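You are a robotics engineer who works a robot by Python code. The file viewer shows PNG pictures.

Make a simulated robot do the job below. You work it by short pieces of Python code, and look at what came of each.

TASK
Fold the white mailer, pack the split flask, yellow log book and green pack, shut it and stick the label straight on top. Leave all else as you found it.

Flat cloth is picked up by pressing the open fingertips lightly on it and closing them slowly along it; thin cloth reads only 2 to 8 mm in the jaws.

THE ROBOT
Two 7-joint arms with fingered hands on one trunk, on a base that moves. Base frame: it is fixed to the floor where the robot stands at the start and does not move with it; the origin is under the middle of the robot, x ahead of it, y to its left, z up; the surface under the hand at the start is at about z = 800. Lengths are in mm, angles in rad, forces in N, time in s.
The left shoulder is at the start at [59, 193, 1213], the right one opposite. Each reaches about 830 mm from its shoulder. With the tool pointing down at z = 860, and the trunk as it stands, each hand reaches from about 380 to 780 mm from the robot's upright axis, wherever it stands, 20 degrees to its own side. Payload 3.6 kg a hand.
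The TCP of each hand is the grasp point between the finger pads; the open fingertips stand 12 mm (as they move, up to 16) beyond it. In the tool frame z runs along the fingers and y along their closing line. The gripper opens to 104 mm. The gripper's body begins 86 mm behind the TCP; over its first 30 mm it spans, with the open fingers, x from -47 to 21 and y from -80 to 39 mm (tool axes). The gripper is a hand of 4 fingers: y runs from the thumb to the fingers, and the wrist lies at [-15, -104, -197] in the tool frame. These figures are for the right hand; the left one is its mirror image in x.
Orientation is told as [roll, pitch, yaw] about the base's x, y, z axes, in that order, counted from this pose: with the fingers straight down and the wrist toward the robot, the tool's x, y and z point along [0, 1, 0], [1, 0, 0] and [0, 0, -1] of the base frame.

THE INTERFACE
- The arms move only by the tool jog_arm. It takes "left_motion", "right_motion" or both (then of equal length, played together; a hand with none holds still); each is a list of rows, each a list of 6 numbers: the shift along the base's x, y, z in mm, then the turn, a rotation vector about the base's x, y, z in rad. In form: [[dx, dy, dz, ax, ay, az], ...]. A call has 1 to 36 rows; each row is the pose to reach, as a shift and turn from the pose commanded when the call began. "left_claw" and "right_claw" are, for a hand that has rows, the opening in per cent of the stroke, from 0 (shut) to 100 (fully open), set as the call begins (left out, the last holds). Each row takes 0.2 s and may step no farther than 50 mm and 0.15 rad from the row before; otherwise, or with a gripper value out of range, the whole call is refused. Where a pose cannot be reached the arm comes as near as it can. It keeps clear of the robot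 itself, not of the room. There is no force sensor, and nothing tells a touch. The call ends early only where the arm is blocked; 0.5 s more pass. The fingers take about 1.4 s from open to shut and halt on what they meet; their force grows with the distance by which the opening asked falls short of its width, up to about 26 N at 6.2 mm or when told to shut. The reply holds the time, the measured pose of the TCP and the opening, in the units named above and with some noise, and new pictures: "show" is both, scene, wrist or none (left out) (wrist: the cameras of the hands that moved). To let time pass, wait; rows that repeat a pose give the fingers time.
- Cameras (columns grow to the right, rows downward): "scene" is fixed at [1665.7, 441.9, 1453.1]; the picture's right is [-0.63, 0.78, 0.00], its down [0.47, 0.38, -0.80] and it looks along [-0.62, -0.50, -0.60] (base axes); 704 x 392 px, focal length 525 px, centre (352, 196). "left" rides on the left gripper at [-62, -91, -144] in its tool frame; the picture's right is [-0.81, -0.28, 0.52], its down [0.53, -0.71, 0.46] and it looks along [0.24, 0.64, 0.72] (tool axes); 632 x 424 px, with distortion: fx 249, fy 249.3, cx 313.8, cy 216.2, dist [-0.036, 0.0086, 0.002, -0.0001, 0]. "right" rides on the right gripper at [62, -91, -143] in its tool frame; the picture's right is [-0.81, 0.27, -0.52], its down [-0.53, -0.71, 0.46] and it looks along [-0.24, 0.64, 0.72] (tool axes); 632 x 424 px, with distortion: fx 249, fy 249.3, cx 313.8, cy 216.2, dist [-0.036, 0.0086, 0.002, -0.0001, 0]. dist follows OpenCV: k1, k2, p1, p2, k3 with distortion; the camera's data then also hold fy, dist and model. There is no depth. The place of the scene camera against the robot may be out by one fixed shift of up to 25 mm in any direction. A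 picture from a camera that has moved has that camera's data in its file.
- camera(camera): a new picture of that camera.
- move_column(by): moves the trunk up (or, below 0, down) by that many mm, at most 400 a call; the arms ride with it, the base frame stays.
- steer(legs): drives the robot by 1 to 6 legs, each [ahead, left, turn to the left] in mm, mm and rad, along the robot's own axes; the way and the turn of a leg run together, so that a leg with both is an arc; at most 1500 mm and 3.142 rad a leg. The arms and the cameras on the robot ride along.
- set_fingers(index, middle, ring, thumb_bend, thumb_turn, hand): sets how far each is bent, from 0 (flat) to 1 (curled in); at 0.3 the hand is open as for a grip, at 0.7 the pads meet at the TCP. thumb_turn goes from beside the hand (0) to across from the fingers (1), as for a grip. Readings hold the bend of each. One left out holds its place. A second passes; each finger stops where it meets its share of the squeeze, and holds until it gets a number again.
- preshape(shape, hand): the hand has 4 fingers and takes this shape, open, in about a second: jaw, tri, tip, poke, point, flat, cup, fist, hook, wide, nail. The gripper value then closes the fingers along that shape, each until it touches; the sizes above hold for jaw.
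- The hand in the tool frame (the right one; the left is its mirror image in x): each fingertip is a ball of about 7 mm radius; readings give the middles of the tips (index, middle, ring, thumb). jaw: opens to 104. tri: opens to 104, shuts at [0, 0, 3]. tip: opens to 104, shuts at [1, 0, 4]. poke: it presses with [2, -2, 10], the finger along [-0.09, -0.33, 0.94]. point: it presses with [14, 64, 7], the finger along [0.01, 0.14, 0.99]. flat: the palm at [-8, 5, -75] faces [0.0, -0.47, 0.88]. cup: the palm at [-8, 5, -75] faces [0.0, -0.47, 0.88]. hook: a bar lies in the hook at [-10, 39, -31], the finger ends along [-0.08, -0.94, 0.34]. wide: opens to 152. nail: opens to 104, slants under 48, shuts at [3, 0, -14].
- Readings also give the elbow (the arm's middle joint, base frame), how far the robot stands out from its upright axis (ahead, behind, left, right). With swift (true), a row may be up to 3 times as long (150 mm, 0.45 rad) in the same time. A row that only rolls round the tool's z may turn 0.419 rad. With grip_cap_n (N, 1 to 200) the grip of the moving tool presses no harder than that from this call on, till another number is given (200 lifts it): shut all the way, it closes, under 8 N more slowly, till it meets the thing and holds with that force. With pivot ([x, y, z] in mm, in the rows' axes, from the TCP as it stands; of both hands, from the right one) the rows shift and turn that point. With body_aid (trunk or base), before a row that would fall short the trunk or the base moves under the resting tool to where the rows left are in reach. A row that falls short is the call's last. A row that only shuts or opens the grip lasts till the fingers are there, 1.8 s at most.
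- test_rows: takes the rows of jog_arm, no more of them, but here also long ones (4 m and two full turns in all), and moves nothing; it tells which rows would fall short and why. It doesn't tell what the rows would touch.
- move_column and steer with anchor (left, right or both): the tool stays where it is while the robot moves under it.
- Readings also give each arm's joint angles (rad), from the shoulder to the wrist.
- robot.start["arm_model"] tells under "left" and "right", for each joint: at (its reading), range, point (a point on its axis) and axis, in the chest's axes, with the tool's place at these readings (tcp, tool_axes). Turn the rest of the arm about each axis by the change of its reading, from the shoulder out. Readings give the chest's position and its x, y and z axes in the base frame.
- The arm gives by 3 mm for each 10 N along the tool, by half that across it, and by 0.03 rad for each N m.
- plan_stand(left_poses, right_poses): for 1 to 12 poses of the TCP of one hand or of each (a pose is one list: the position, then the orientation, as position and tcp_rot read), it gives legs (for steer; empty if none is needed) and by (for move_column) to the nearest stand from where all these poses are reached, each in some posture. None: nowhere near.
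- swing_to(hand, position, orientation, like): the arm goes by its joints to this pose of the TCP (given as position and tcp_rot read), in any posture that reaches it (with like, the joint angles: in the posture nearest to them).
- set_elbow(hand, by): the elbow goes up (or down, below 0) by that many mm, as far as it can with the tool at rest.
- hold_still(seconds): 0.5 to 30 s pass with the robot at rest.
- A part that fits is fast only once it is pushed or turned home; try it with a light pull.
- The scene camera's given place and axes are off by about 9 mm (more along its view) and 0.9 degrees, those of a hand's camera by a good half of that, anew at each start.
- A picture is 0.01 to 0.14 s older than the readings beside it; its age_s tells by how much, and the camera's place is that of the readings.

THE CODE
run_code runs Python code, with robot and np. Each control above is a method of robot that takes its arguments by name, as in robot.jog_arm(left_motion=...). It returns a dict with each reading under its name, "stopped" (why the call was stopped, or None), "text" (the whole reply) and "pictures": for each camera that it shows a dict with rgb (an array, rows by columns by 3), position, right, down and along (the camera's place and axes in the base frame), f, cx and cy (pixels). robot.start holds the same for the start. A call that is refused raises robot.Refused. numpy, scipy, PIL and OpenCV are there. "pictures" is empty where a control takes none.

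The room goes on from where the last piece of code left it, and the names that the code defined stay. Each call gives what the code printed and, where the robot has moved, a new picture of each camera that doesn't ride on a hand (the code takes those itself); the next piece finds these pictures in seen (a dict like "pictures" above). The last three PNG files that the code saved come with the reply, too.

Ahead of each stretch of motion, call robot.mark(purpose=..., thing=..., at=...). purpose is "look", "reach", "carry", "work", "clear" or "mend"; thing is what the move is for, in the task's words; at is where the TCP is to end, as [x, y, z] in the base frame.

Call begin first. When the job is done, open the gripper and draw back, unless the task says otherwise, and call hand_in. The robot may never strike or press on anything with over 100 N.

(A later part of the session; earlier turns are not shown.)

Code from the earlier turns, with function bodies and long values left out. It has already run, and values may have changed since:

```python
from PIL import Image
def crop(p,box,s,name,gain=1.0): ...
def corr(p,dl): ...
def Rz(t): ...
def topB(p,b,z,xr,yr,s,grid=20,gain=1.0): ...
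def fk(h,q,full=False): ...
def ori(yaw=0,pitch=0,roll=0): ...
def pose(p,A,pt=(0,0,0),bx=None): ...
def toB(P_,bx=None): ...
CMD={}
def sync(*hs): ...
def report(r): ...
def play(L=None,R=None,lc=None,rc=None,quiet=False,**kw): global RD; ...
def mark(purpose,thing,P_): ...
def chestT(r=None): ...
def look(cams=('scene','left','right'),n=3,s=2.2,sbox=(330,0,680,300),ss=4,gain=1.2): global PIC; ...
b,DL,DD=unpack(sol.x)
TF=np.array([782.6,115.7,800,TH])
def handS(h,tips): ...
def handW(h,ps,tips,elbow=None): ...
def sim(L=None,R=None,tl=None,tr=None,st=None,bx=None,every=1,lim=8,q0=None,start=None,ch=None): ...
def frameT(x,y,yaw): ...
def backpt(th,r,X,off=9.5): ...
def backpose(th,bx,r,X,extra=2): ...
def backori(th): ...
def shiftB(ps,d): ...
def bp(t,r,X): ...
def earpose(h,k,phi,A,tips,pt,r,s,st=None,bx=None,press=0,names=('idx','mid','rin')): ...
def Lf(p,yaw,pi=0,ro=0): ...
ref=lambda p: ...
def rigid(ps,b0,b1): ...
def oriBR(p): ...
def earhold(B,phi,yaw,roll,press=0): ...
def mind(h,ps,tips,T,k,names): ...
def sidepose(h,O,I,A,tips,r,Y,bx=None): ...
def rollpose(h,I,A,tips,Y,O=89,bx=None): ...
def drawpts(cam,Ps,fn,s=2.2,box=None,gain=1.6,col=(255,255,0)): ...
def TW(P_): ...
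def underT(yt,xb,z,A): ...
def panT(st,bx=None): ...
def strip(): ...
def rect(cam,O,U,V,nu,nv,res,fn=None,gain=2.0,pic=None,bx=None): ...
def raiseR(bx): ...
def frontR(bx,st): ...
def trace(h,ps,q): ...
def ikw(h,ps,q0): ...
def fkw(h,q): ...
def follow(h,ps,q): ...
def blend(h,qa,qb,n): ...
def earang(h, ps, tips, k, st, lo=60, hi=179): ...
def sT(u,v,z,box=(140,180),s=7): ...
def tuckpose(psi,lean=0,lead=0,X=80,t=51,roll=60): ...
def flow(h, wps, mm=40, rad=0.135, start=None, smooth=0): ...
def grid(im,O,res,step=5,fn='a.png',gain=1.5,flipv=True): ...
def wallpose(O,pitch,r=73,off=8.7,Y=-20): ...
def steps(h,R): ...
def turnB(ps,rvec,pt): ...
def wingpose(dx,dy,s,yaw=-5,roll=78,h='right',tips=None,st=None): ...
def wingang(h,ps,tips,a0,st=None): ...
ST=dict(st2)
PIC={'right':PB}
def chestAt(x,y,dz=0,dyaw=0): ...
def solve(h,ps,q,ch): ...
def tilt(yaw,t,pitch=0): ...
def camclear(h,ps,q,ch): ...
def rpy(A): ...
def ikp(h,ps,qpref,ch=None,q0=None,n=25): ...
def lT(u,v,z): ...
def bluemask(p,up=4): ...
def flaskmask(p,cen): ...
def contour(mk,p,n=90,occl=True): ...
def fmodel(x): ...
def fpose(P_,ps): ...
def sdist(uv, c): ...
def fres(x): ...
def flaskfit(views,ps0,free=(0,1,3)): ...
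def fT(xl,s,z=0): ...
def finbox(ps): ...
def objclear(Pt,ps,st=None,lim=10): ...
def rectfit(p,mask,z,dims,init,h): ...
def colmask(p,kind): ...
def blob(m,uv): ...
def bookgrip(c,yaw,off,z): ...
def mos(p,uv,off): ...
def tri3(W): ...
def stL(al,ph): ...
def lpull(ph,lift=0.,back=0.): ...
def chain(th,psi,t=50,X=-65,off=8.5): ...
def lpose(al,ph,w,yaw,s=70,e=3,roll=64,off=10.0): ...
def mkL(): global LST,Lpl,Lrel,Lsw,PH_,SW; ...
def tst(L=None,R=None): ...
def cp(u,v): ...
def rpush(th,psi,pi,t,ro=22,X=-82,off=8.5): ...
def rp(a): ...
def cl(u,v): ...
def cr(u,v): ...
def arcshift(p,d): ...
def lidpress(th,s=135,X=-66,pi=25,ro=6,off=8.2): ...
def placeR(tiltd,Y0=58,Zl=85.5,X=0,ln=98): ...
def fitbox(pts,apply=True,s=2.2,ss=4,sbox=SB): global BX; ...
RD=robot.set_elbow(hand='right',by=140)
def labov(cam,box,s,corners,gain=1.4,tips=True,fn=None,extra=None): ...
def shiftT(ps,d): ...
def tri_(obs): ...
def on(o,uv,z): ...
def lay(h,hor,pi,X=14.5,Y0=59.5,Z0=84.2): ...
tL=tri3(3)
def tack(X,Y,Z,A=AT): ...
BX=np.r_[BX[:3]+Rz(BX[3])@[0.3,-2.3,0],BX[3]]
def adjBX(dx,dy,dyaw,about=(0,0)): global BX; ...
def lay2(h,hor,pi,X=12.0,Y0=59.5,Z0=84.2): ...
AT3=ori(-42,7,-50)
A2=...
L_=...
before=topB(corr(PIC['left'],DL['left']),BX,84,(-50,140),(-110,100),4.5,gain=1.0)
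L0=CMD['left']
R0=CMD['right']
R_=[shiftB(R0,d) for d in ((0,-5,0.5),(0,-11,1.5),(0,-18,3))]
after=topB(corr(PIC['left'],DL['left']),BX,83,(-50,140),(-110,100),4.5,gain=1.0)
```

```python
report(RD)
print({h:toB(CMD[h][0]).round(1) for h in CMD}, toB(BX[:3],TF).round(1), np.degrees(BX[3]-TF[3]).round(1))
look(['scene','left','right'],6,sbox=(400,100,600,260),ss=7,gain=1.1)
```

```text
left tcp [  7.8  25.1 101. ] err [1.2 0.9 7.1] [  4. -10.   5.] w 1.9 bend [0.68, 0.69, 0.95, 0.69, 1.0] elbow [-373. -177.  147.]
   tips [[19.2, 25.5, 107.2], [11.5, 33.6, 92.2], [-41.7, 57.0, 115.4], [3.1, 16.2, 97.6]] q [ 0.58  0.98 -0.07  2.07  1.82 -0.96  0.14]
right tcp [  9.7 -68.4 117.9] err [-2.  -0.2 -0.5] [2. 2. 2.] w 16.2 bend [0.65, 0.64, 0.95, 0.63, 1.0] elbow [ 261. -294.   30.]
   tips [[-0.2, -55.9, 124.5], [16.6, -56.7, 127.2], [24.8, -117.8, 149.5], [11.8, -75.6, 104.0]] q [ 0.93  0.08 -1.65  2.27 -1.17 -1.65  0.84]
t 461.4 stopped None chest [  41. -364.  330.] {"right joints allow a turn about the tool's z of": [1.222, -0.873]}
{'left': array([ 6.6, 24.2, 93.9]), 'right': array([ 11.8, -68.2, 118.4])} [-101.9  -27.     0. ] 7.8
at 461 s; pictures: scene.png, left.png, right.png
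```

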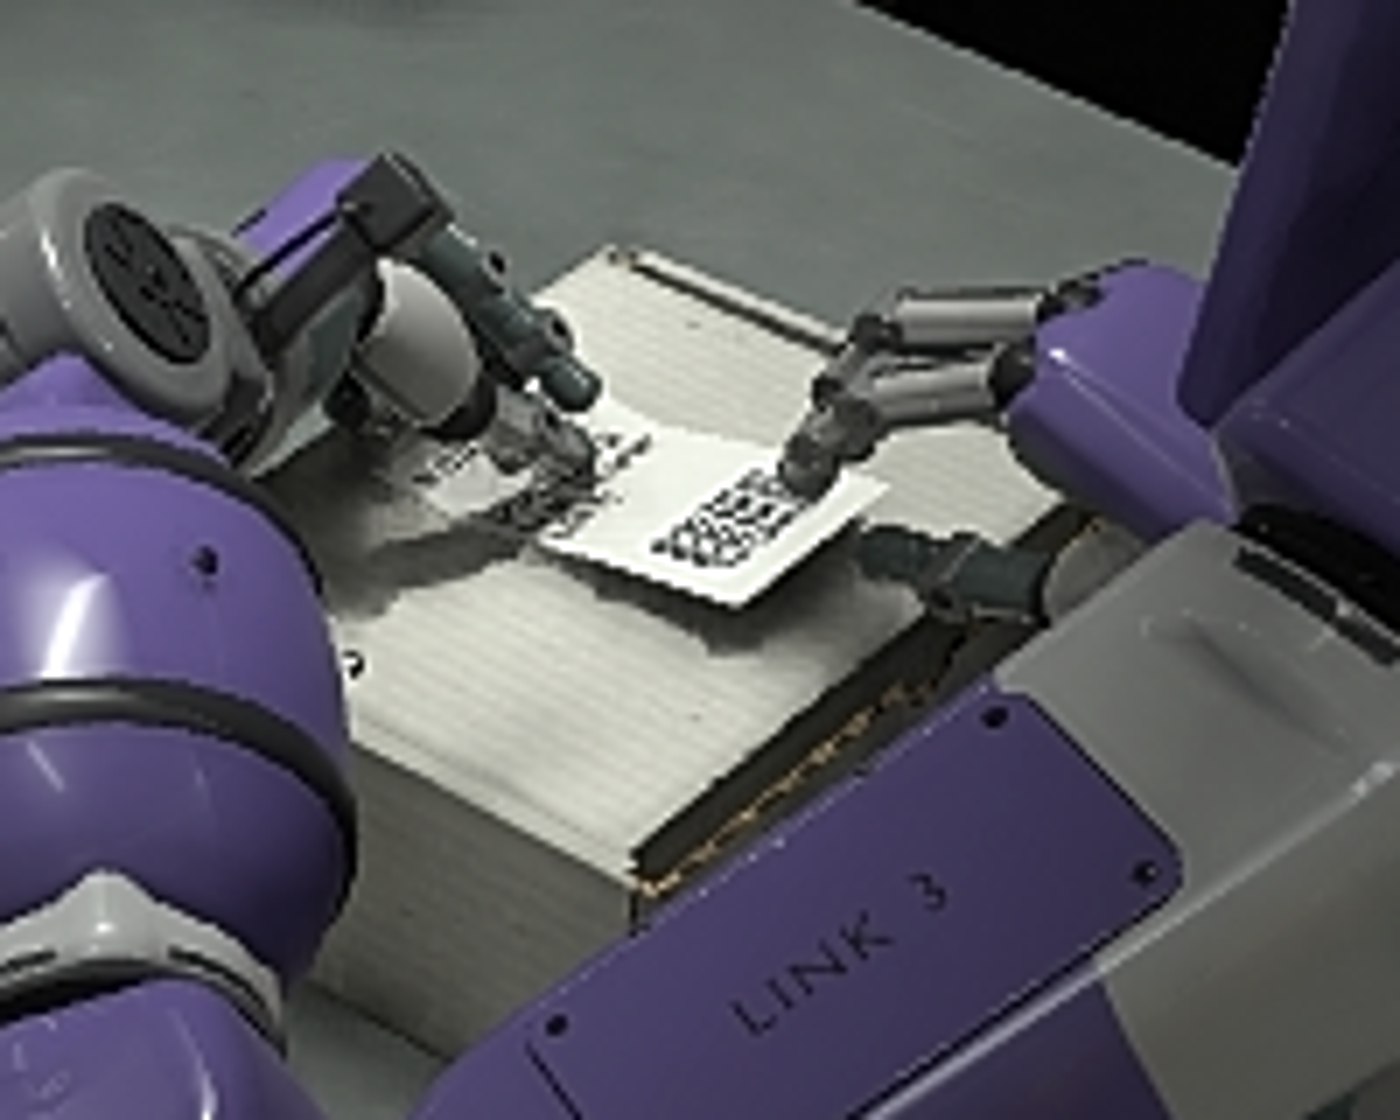

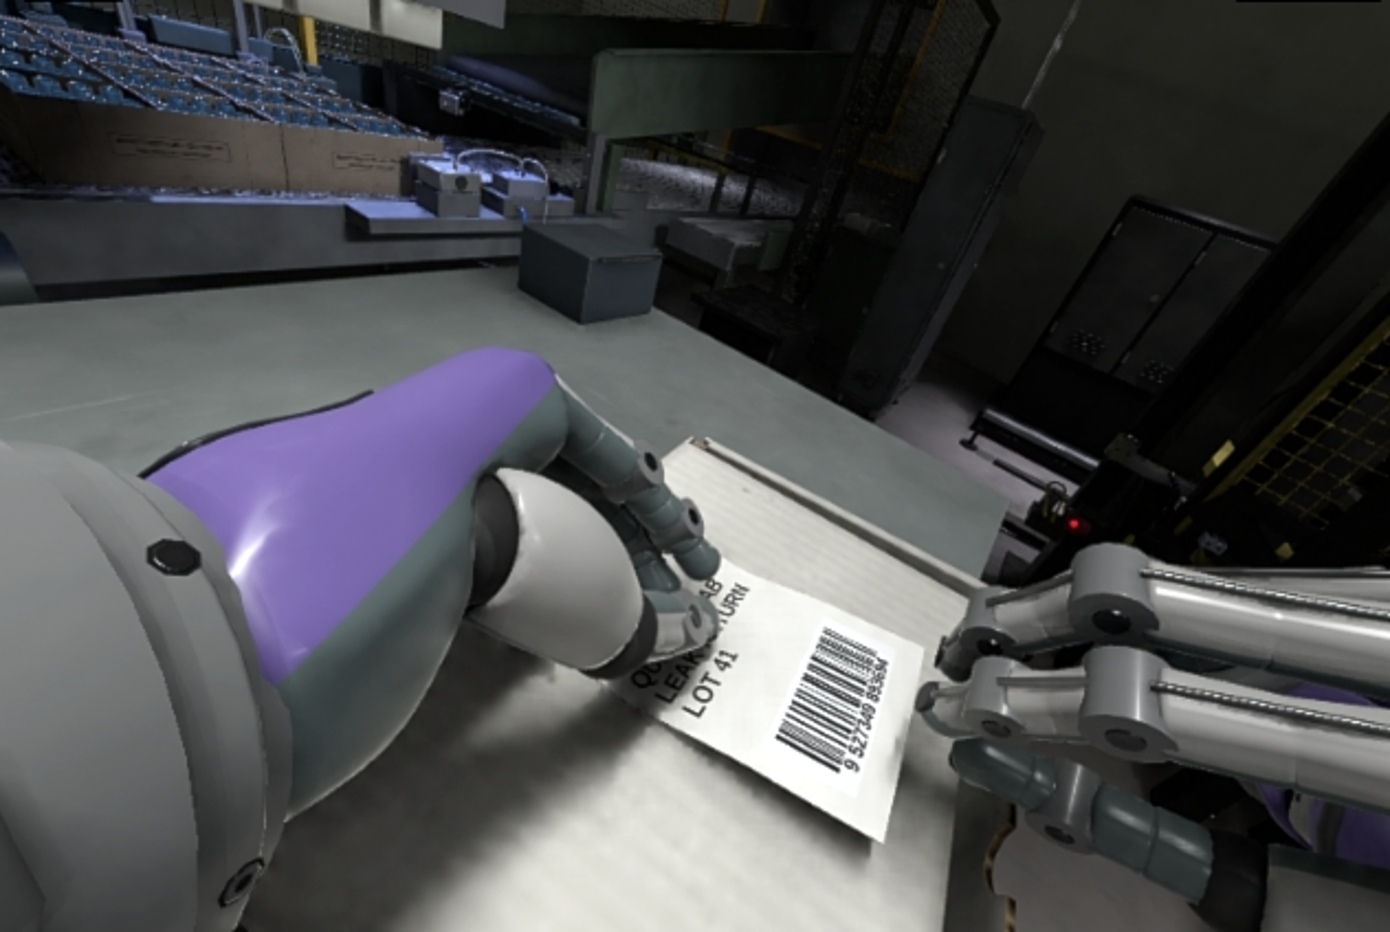

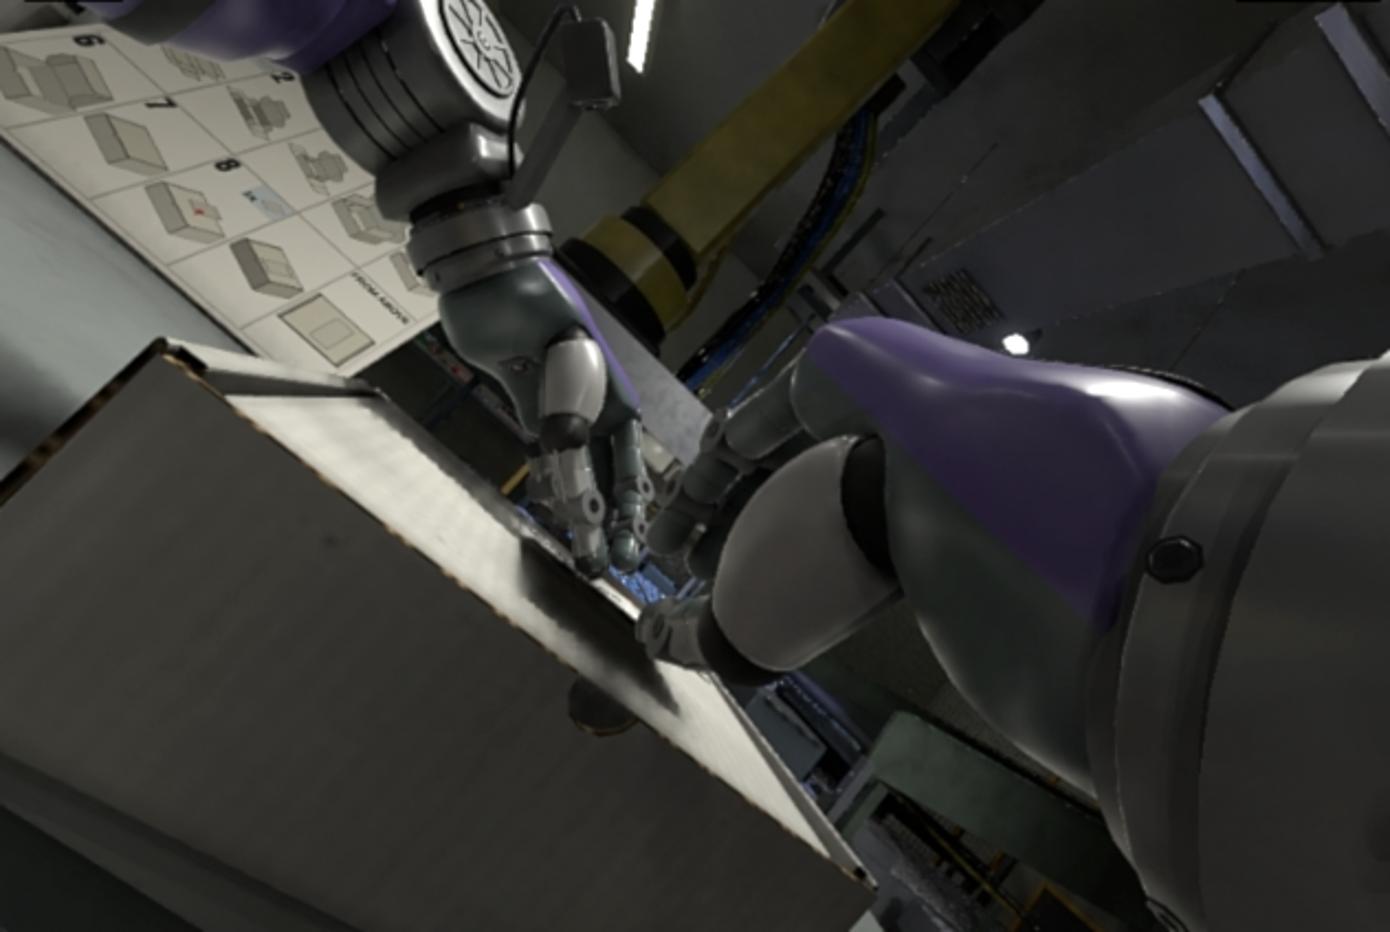

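```python
STs={**ST,'F':82.5}
tRs=tri3(3)*[-1,1,1]; fRt=np.array([0,8.5,3.8])
def pushR(Y,Z=61,X=8,A=ori(0,46,0)): return pose((X,Y-7,Z),A,fRt)
L_=[tack(11,33,85,AT3),tack(11,28,92,AT3),tack(11,12,97,AT3),tack(11,3,91,AT3),tack(11,2,84.5,AT3),tack(11,2,80,AT3),tack(11,2,79.5,AT3),
    tack(11,2,85,AT3),tack(11,-6,92,AT3),tack(11,-25,95,AT3),tack(11,-35,90,AT3),tack(11,-36,83.5,AT3),tack(11,-36,79,AT3),tack(11,-36,78.3,AT3)]
R0=CMD['right']
R_=flow('right',[shiftB(R0,(0,-34,3)),pushR(-108,98),pushR(-104,61)],mm=13)
print(len(L_),len(R_),steps('left',L_),steps('right',R_)); print(tst(L_,R_))
q=sim(L_,R_,tr=lambda i:tri3(max(3,16-5*i))*[-1,1,1],st=STs,lim=12); print(q)
```

```text
14 9 [19.23  0.  ] [11.77  0.07]
right hand would fall short: row 3, 4, 5, 6, 7, 8 (row 3: the arm would meet the robot's body; short by 9.0 mm and 0.0 rad; another posture of the arm reaches the last pose; with body_aid the robot looks for a place from which the rows are in reach)
0  L q4=2.1 q6=-1.0 {L: mid6:-0o} R q4=2.3 q6=-1.7 {}
1  L q4=2.1 q6=-1.0 {L: mid6:7o} R q4=2.3 q6=-1.7 {}
2  L q4=2.2 q6=-0.9 {} R q4=2.3 q6=-1.7 {}
3  L q4=2.2 q6=-0.9 {L: mid6:6o} R q4=2.4 q6=-1.7 {}
4  L q4=2.2 q6=-0.9 {L: mid6:-0o} R q4=2.4 q6=-1.7 {}
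5  L q4=2.2 q6=-0.9 {L: mid6:-5o} R q4=2.4 q6=-1.7 {}
6  L q4=2.2 q6=-0.9 {L: mid6:-5o} R q4=2.4 q6=-1.7 {}
7  L q4=2.2 q6=-0.9 {L: mid6:0o} R q4=2.3 q6=-1.6 {F: mid4:8o}
8  L q4=2.2 q6=-0.9 {L: mid6:7o} R q4=2.3 q6=-1.6 {F: mid4:6o}
9  L q4=2.3 q6=-0.9 {L: mid6:11o} R q4=2.3 q6=-1.6 {F: mid4:6o}
10  L q4=2.3 q6=-0.9 {L: mid6:6o} R q4=2.3 q6=-1.6 {F: mid4:6o}
11  L q4=2.3 q6=-0.9 {L: mid6:-0o} R q4=2.3 q6=-1.6 {F: mid4:6o}
12  L q4=2.3 q6=-0.9 {L: mid6:-5o} R q4=2.3 q6=-1.6 {F: mid4:6o}
13  L q4=2.3 q6=-0.9 {L: mid6:-6o} R q4=2.3 q6=-1.6 {F: mid4:6o}
{'left': array([ 0.25,  1.02,  0.1 ,  2.31,  1.76, -0.85,  0.19]), 'right': array([ 0.83,  0.23, -1.76,  2.31, -1.2 , -1.62,  1.12])}
at 461 s; pictures: scene
```

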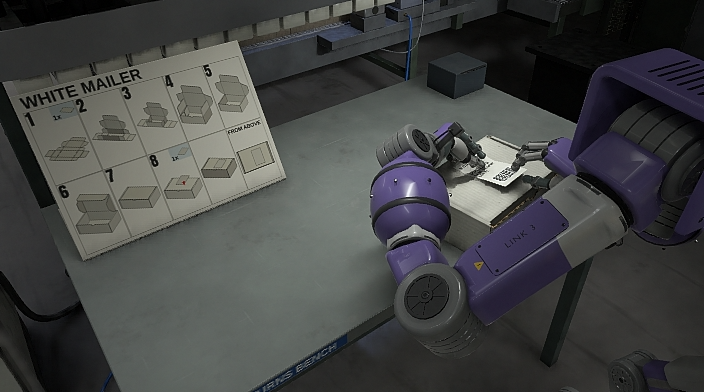

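```python
R_=flow('right',[shiftB(R0,(6,-20,14))],mm=8)
t=tst(L_,R_); print(t); sim(L_,R_,st=STs,lim=5,every=2)
if t.startswith('every'):
    mark('work','label',L_[-1]); play(L_,R_); print(RD['left_fingertips'])
    look(['scene','left','right'],8,sbox=(400,100,600,260),ss=7,gain=1.0)
    crop(PIC['right'],(60,150,420,410),3.8,'right.png',1.3)
```

```text
every row is in reach
0  L q4=2.1 q6=-1.0 {L: mid6:-0o} R q4=2.3 q6=-1.7 {}
2  L q4=2.2 q6=-0.9 {} R q4=2.3 q6=-1.7 {}
4  L q4=2.2 q6=-0.9 {L: mid6:-0o} R q4=2.4 q6=-1.7 {}
6  L q4=2.2 q6=-0.9 {L: mid6:-5o} R q4=2.4 q6=-1.7 {}
8  L q4=2.2 q6=-0.9 {} R q4=2.4 q6=-1.7 {}
10  L q4=2.3 q6=-0.9 {other: th4-idx6:24} R q4=2.4 q6=-1.7 {other: idx6-th4:24}
12  L q4=2.3 q6=-0.9 {L: mid6:-5o} R q4=2.4 q6=-1.7 {}
13  L q4=2.3 q6=-0.9 {L: mid6:-6o} R q4=2.4 q6=-1.7 {}
left tcp [  7.  -44.1  98.1] err [0.5 0.7 4.9] [  4. -11.  -3.] w 2.8 bend [0.68, 0.7, 0.95, 0.69, 1.0] elbow [-396. -223.  159.]
   tips [[18.4, -43.8, 104.3], [10.1, -35.7, 91.0], [-42.2, -11.8, 112.4], [2.3, -53.0, 94.7]] q [ 0.26  1.02  0.11  2.31  1.76 -0.86  0.19]
right tcp [ 17.2 -87.4 131.6] err [-0.6  0.8 -0.8] [5. 2. 1.] w 16.2 bend [0.65, 0.64, 0.95, 0.63, 1.0] elbow [ 256. -318.   20.]
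   tips [[7.2, -74.9, 138.3], [24.1, -75.8, 141.0], [32.2, -136.9, 163.1], [19.3, -94.5, 117.7]] q [ 0.85  0.09 -1.65  2.35 -1.24 -1.63  0.75]
t 464.4 stopped None chest [  42. -364.  330.] {"left joints allow a turn about the tool's z of": [3.316, -2.443], "right joints allow a turn about the tool's z of": [0.349, -0.349]}
[[-9.2, 8.6, 3.1], [8.4, 7.3, 2.6], [25.3, -7.1, -54.6], [0.0, -10.1, 3.2]]
at 464 s; pictures: scene, scene.png, left.png, right.png
```

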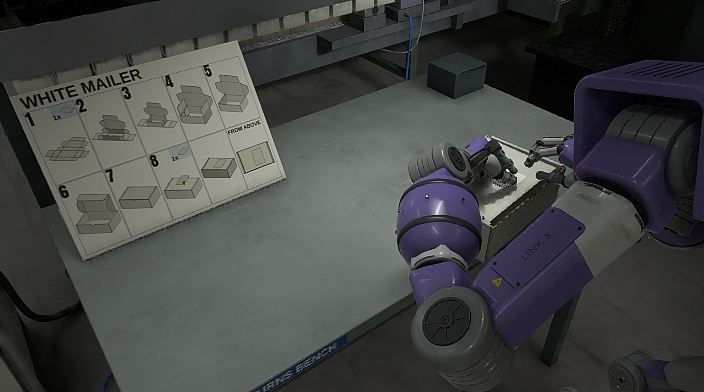

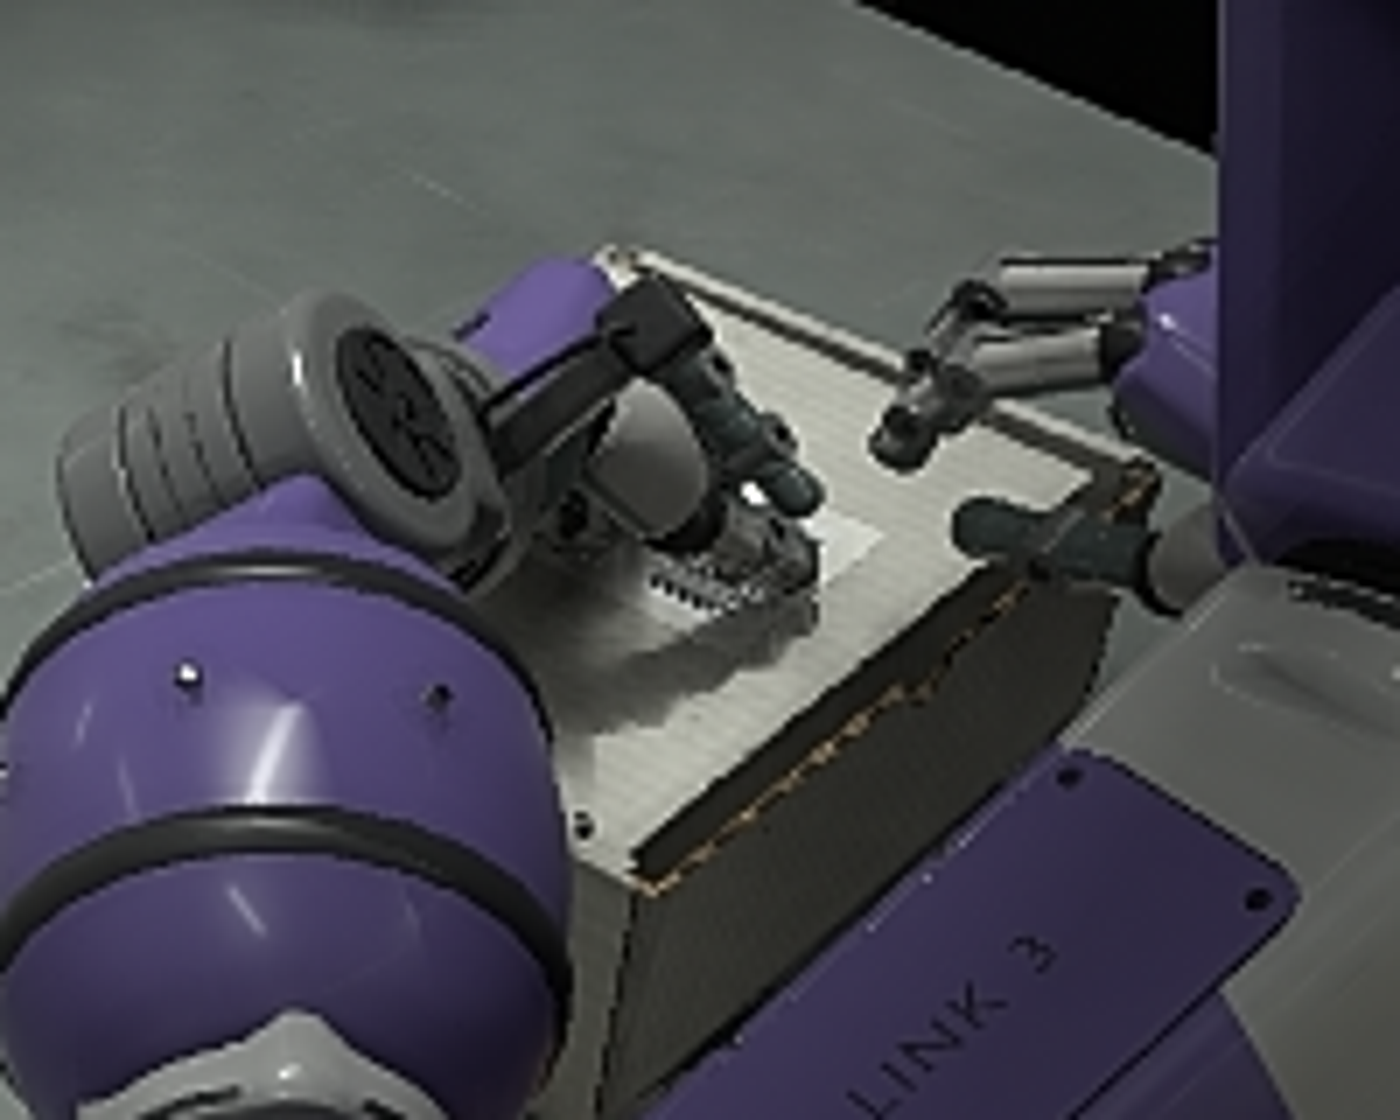

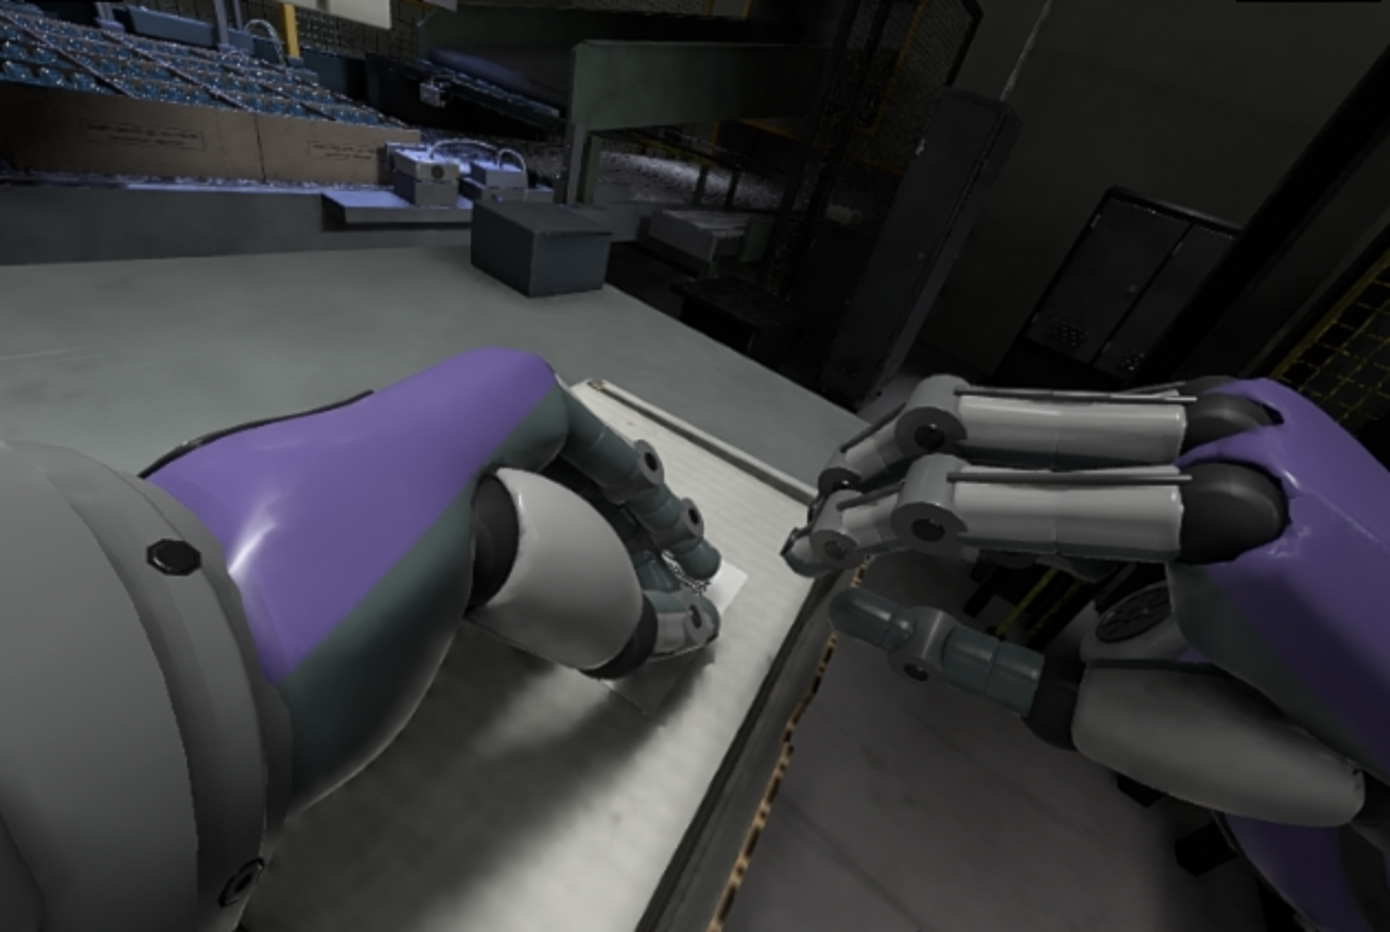

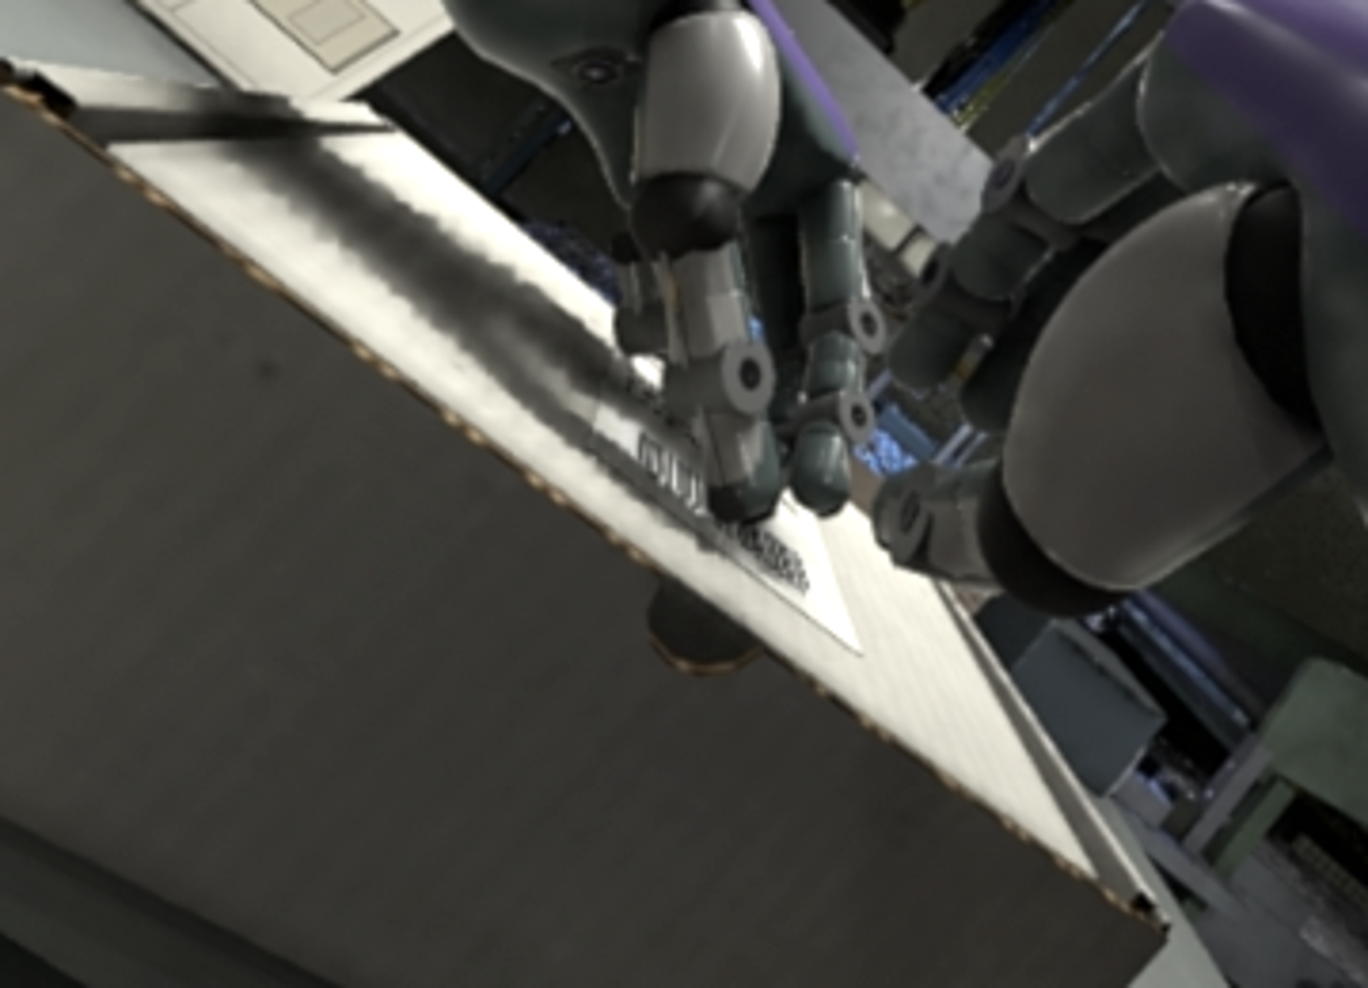

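```python
ch=chestAt(-20,-512,0,0); qL=np.array(RD['left_joint angles']); qR=np.array(RD['right_joint angles'])
def boxdist(h,ps,tips,el=None):
    Pw,R_,N=handW(h,ps,tips,el); l=toB(Pw); lo=np.array([-127,-93,0]); hi=np.array([127,82,86.])
    d=np.linalg.norm(np.maximum(np.maximum(lo-l,l-hi),0),axis=1)-R_
    return d,N,l,R_
for W in (3,30,55):
  for A_ in [(-42,7,-50),(-50,0,-45),(-60,0,-50),(-70,0,-50),(-42,-15,-45),(-55,-15,-45),(-75,10,-50),(-31,-6,-58),(-42,-25,-40)]:
    A=ori(*A_); tp=tri3(W); T=tp@A.T
    k=3 if W==3 else 1
    ps=pose((5,82+8,70),A,tp[k]); d,N,l,Rr=boxdist('left',ps,tp)
    o=np.argsort(d)[:4]
    ps2=shiftB(ps,(0,50,0)); q,e=ikp('left',ps2,qL,ch)
    print(W,A_,[(N[i],round(d[i])) for i in o],'minZ',round((l[:,2]-Rr).min()),'e',round(e),q.round(1),camclear('left',ps2,q,ch)[0])
```

```text
3 (-42, 7, -50) [('th4', -3), ('th3', -2), ('th5', 0), ('th6', 0)] minZ 58 e 0 [ 1.3  0.6 -0.2  1.1  1.6 -1.4 -0.2] 19
3 (-50, 0, -45) [('th4', -1), ('th6', 0), ('th5', 0), ('th3', 4)] minZ 56 e 0 [ 1.5  0.5 -0.3  0.9  1.5 -1.6 -0.3] 10
3 (-60, 0, -50) [('th6', -1), ('th5', 0), ('th4', 3), ('idx6', 4)] minZ 55 e 3 [ 1.8  0.4 -0.3  0.2  1.4 -1.7 -0.7] -20
3 (-70, 0, -50) [('th6', -1), ('th5', 0), ('idx6', 1), ('th4', 5)] minZ 55 e 27 [ 1.7  0.4 -0.3  0.4  1.3 -1.8 -0.7] -24
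3 (-42, -15, -45) [('th6', -1), ('th4', 0), ('th5', 0), ('th3', 7)] minZ 52 e 0 [ 1.5  0.5 -0.3  0.9  1.3 -1.6 -0. ] 27
3 (-55, -15, -45) [('th6', -1), ('th5', 0), ('th4', 3), ('idx6', 5)] minZ 52 e 0 [ 1.7  0.4 -0.3  0.5  1.2 -1.7 -0.4] 2
3 (-75, 10, -50) [('idx6', -1), ('th6', -1), ('th5', 0), ('idx5', 4)] minZ 58 e 37 [ 1.8  0.3 -0.2  0.1  1.3 -1.9 -1. ] -46
3 (-31, -6, -58) [('th4', -3), ('th3', -1), ('th6', 0), ('th5', 0)] minZ 53 e 0 [ 1.3  0.6 -0.2  1.1  1.6 -1.3  0.1] 40
3 (-42, -25, -40) [('th6', -1), ('th5', 0), ('th4', 2), ('idx6', 9)] minZ 49 e 0 [ 1.6  0.4 -0.4  0.8  1.2 -1.7  0. ] 26
30 (-42, 7, -50) [('th4', -10), ('th5', -8), ('idx6', -8), ('th6', -7)] minZ 62 e 0 [ 1.2  0.6 -0.2  1.2  1.7 -1.4 -0.2] 23
30 (-50, 0, -45) [('th5', -8), ('idx6', -8), ('th6', -7), ('th4', -6)] minZ 62 e 0 [ 1.3  0.6 -0.3  1.1  1.6 -1.6 -0.2] 15
30 (-60, 0, -50) [('th5', -8), ('idx6', -8), ('th6', -7), ('th4', -6)] minZ 62 e 0 [ 1.6  0.5 -0.3  0.7  1.5 -1.8 -0.5] -8
30 (-70, 0, -50) [('th5', -8), ('idx6', -8), ('th6', -7), ('th4', -6)] minZ 62 e 14 [ 1.7  0.4 -0.3  0.4  1.4 -1.9 -0.7] -25
30 (-42, -15, -45) [('th6', -7), ('th5', -6), ('idx6', -5), ('mid6', 0)] minZ 62 e 0 [ 1.4  0.6 -0.3  1.1  1.4 -1.6  0.1] 33
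30 (-55, -15, -45) [('idx6', -8), ('th6', -7), ('th5', -6), ('idx5', -1)] minZ 62 e 0 [ 1.6  0.5 -0.3  0.8  1.3 -1.8 -0.2] 11
30 (-75, 10, -50) [('th4', -9), ('th5', -8), ('idx6', -8), ('th6', -7)] minZ 60 e 26 [ 1.8  0.4 -0.3  0.2  1.4 -1.9 -1. ] -45
30 (-31, -6, -58) [('th5', -8), ('th6', -7), ('idx6', -3), ('th4', -2)] minZ 62 e 0 [ 1.1  0.7 -0.2  1.3  1.6 -1.3  0.2] 45
30 (-42, -25, -40) [('idx6', -5), ('th6', -2), ('th5', 0), ('mid6', 0)] minZ 62 e 0 [ 1.5  0.5 -0.4  1.   1.2 -1.8  0.1] 31
55 (-42, 7, -50) [('th4', -10), ('th5', -8), ('idx6', -8), ('th6', -7)] minZ 59 e 0 [ 1.1  0.7 -0.2  1.3  1.7 -1.4 -0.2] 24
55 (-50, 0, -45) [('th5', -8), ('idx6', -8), ('th6', -7), ('th4', -5)] minZ 62 e 0 [ 1.3  0.6 -0.2  1.1  1.6 -1.6 -0.2] 16
55 (-60, 0, -50) [('th5', -8), ('idx6', -8), ('th6', -7), ('th4', -5)] minZ 62 e 0 [ 1.5  0.5 -0.2  0.7  1.5 -1.8 -0.5] -6
55 (-70, 0, -50) [('th5', -8), ('idx6', -8), ('th6', -7), ('th4', -5)] minZ 62 e 10 [ 1.7  0.4 -0.3  0.4  1.4 -1.9 -0.7] -26
55 (-42, -15, -45) [('idx6', -5), ('th6', -1), ('th5', 0), ('mid6', 0)] minZ 62 e 0 [ 1.4  0.6 -0.3  1.2  1.4 -1.6  0.1] 34
55 (-55, -15, -45) [('idx6', -8), ('th6', -1), ('idx5', -1), ('th5', 0)] minZ 62 e 0 [ 1.5  0.5 -0.3  0.9  1.4 -1.8 -0.2] 12
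55 (-75, 10, -50) [('th4', -10), ('th5', -8), ('idx6', -8), ('th6', -7)] minZ 55 e 26 [ 1.8  0.4 -0.3  0.1  1.4 -1.9 -1. ] -49
55 (-31, -6, -58) [('th5', -8), ('ring4', -8), ('th6', -7), ('ring5', -6)] minZ 62 e 0 [ 1.1  0.7 -0.2  1.4  1.7 -1.3  0.2] 46
55 (-42, -25, -40) [('idx6', -5), ('mid6', 0), ('idx5', 3), ('mid5', 9)] minZ 62 e 0 [ 1.5  0.5 -0.4  1.1  1.3 -1.8  0.2] 31
at 464 s; pictures: none, as the robot has not moved
```

```python
AB=ori(-40,-9,-37)
def backL(Y,Z=70,X=2): return pose((X,Y+8.5,Z),AB,tL[3])
d,N,l,Rr=boxdist('left',backL(82),tL); print([(N[i],round(d[i])) for i in np.argsort(d)[:5]])
L_=flow('left',[tack(11,-36,88,AT3)+(8,),tack(8,-20,108,AT3)+(20,),backL(70,130),backL(124,118)+(28,)],mm=40)
t=tst(L_); print(len(L_),steps('left',L_),t); sim(L_,st=STs,lim=8,every=2)
if t.startswith('every'):
    mark('mend','white mailer',backL(124)); ok=play(L_,quiet=True)
    b=RD['robot x, y, heading']; d=TW((-20,-496,0))[:2]-np.array(b[:2]); leg=[float(d@[np.cos(b[2]),np.sin(b[2])]),float(d@[-np.sin(b[2]),np.cos(b[2])]),0.]; print(leg)
    if ok: RD=robot.steer(legs=[leg],anchor='left'); sync('left','right'); report(RD)
    look(['scene','left','right'],8,sbox=(400,100,600,260),ss=7,gain=1.0)
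```

```text
[('th4', -2), ('th6', 0), ('th5', 0), ('th3', 5), ('idx6', 10)]
8 [36.83  0.12] every row is in reach
0  L q4=2.3 q6=-0.9 {L: mid6:3o}
2  L q4=2.3 q6=-0.9 {}
4  L q4=2.0 q6=-1.2 {}
6  L q4=1.8 q6=-1.3 {}
7  L q4=1.6 q6=-1.4 {}
[-54.11046607556507, -8.66675732971954, 0.0]
left tcp [  6.2 141.1 117.4] err [0. 0. 0.] [0. 0. 0.] w 2.7 bend [0.68, 0.69, 0.95, 0.69, 1.0] elbow [-266.  -80.  192.]
   tips [[19.0, 142.1, 119.1], [7.1, 150.6, 107.4], [-36.0, 173.4, 146.4], [1.0, 131.9, 116.5]] q [ 1.47  0.73 -0.55  1.34  1.53 -1.44  0.19]
right tcp [   8.7 -140.5  131.4] err [0. 0. 0.] [0. 0. 0.] w 16.2 bend [0.65, 0.64, 0.95, 0.63, 1.0] elbow [ 246. -371.   20.]
   tips [[-1.2, -128.0, 138.0], [15.7, -128.9, 140.7], [23.5, -190.0, 163.1], [10.8, -147.7, 117.5]] q [ 0.85  0.09 -1.65  2.35 -1.24 -1.63  0.75]
t 468.4 stopped None chest [  35. -417.  331.] {}
at 468 s; pictures: scene, scene.png, left.png, right.png
```

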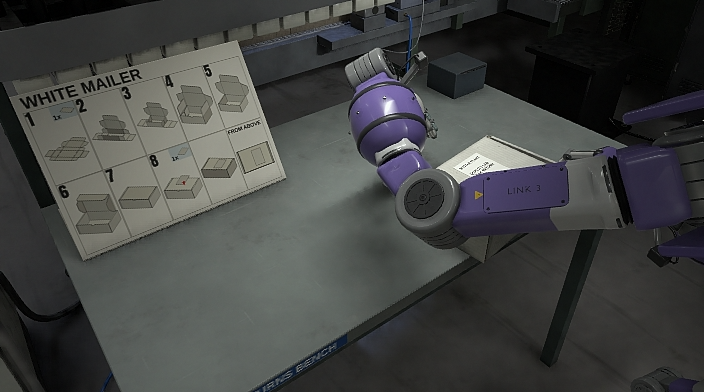

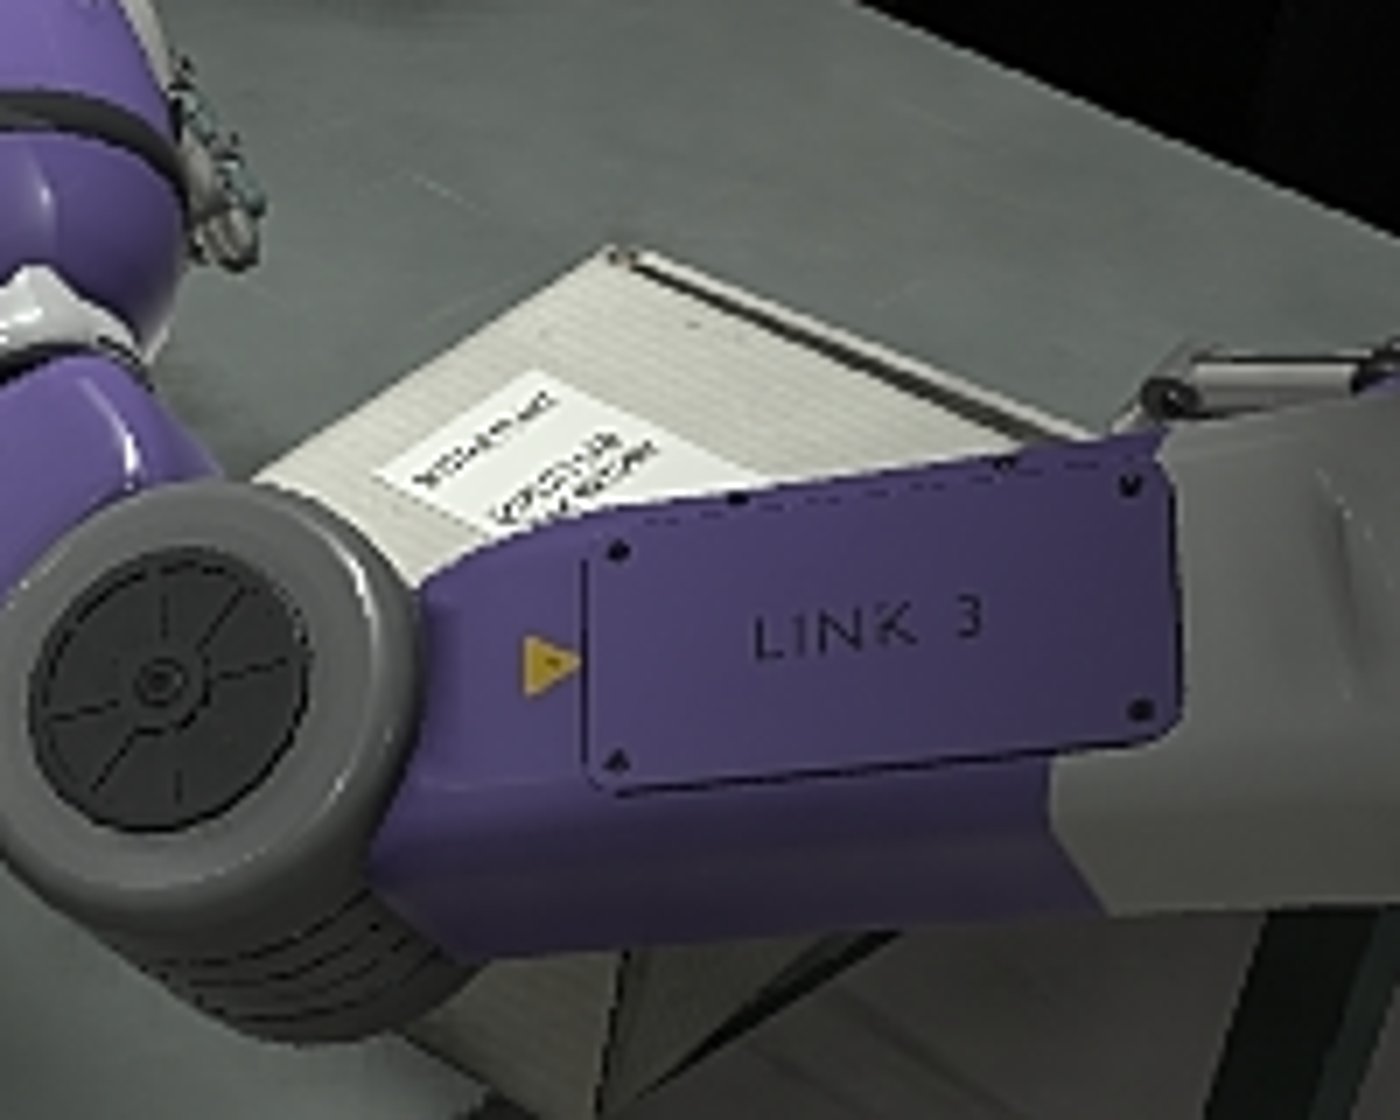

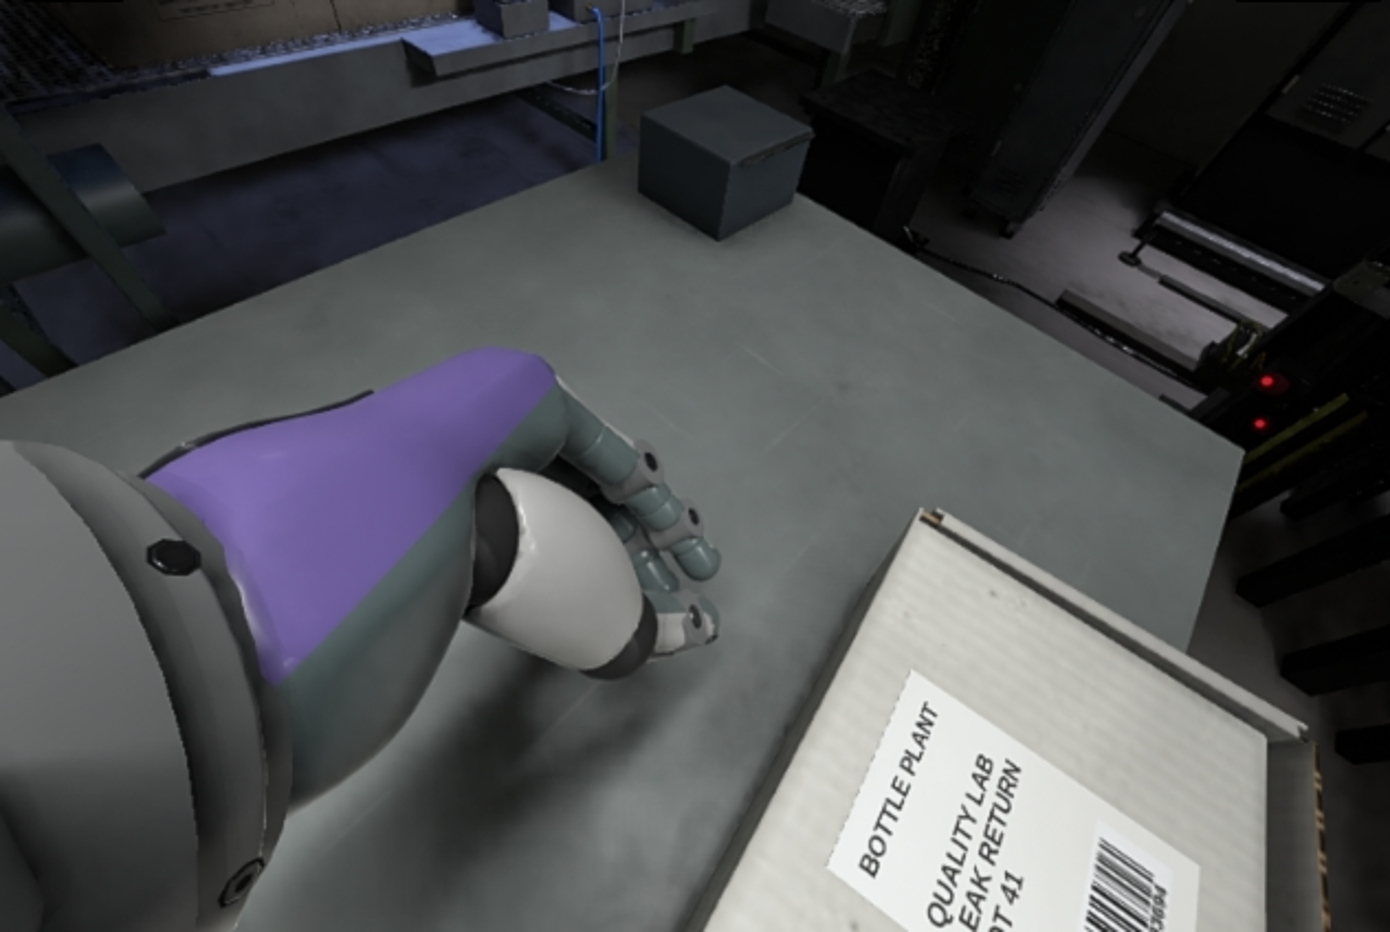

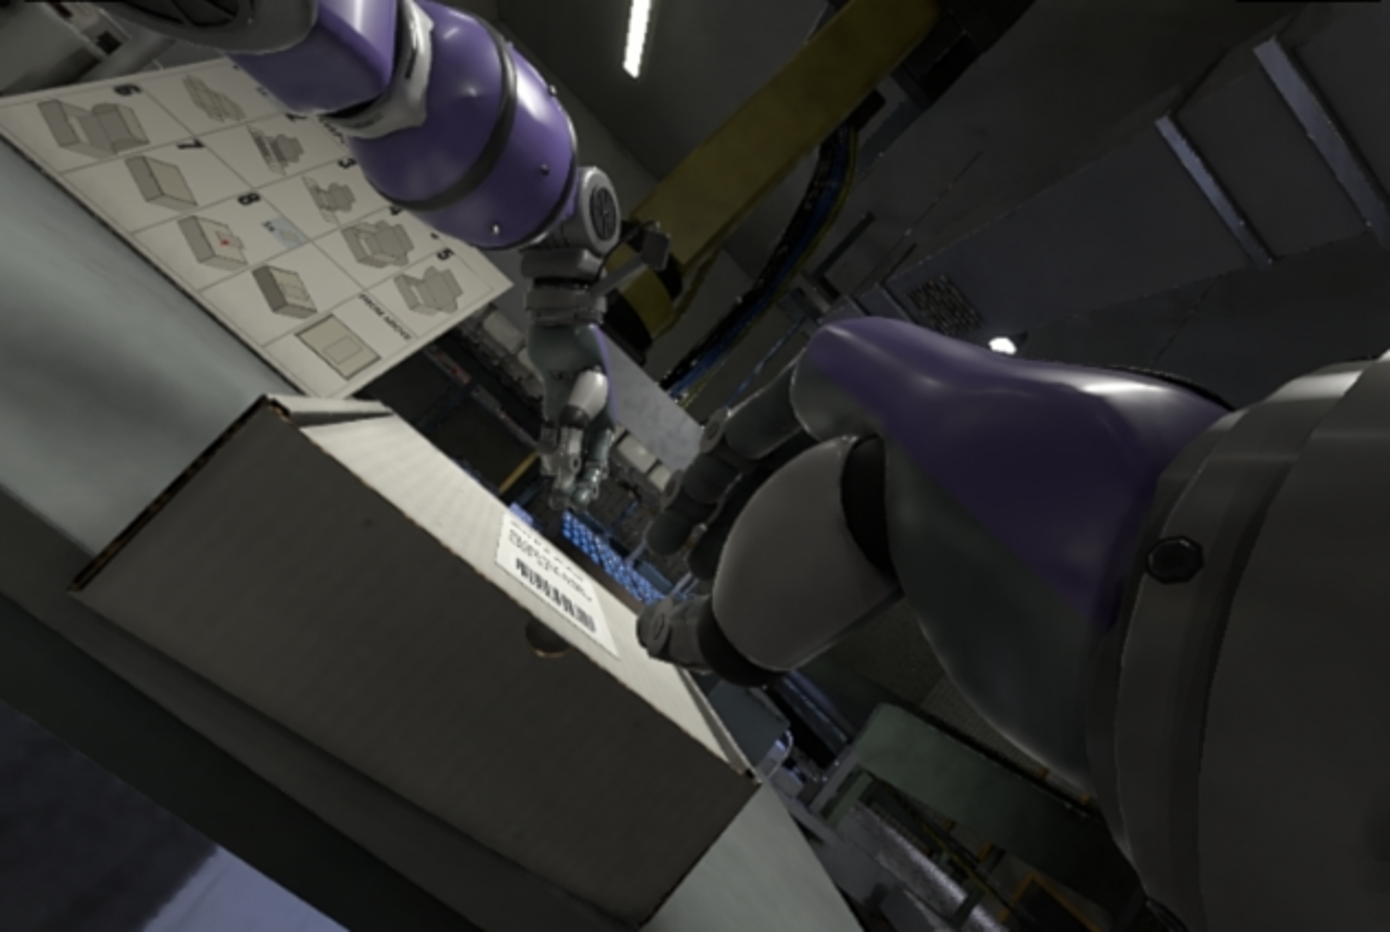

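```python
Ra=flow('right',[pushR(-116,100,2),pushR(-106,62,0)],mm=26)
Rb=[pushR(y,62,0) for y in (-96,-88,-78,-67,-57,-49,-44,-40)]
La=flow('left',[backL(124,70)],mm=14)
t=tst(La,Ra+Rb); print(len(Ra),len(La),steps('right',Ra+Rb),t); sim(La,Ra,tr=lambda i:tri3(max(3,16-5*i))*[-1,1,1],st=STs,lim=15)
q=follow('left',La,np.array(RD['left_joint angles']))[0]; c,A=chestT(); el=A@fk('left',q,True)[2][3]+c; print(toB(el).round(0))
d,N,l,Rr=boxdist('left',shiftB(La[-1],(0,-42,0)),tL,el-Rz(BX[3])@[0,42,0]); print([(N[i],round(d[i])) for i in np.argsort(d)[:12]])
```

```text
4 4 [20.51  0.11] every row is in reach
0  L q4=1.3 q6=-1.4 {} R q4=2.4 q6=-1.6 {}
1  L q4=1.3 q6=-1.4 {} R q4=2.4 q6=-1.6 {}
2  L q4=1.3 q6=-1.4 {} R q4=2.3 q6=-1.5 {}
3  L q4=1.3 q6=-1.4 {} R q4=2.2 q6=-1.5 {F: mid4:7o}
[-268.  -93.  176.]
[('th4', -2), ('th6', 0), ('th5', 0), ('th3', 5), ('idx6', 10), ('th2', 16), ('idx5', 17), ('mid6', 17), ('idx4', 24), ('mid5', 25), ('th1', 29), ('idx3', 32)]
at 468 s; pictures: scene
```

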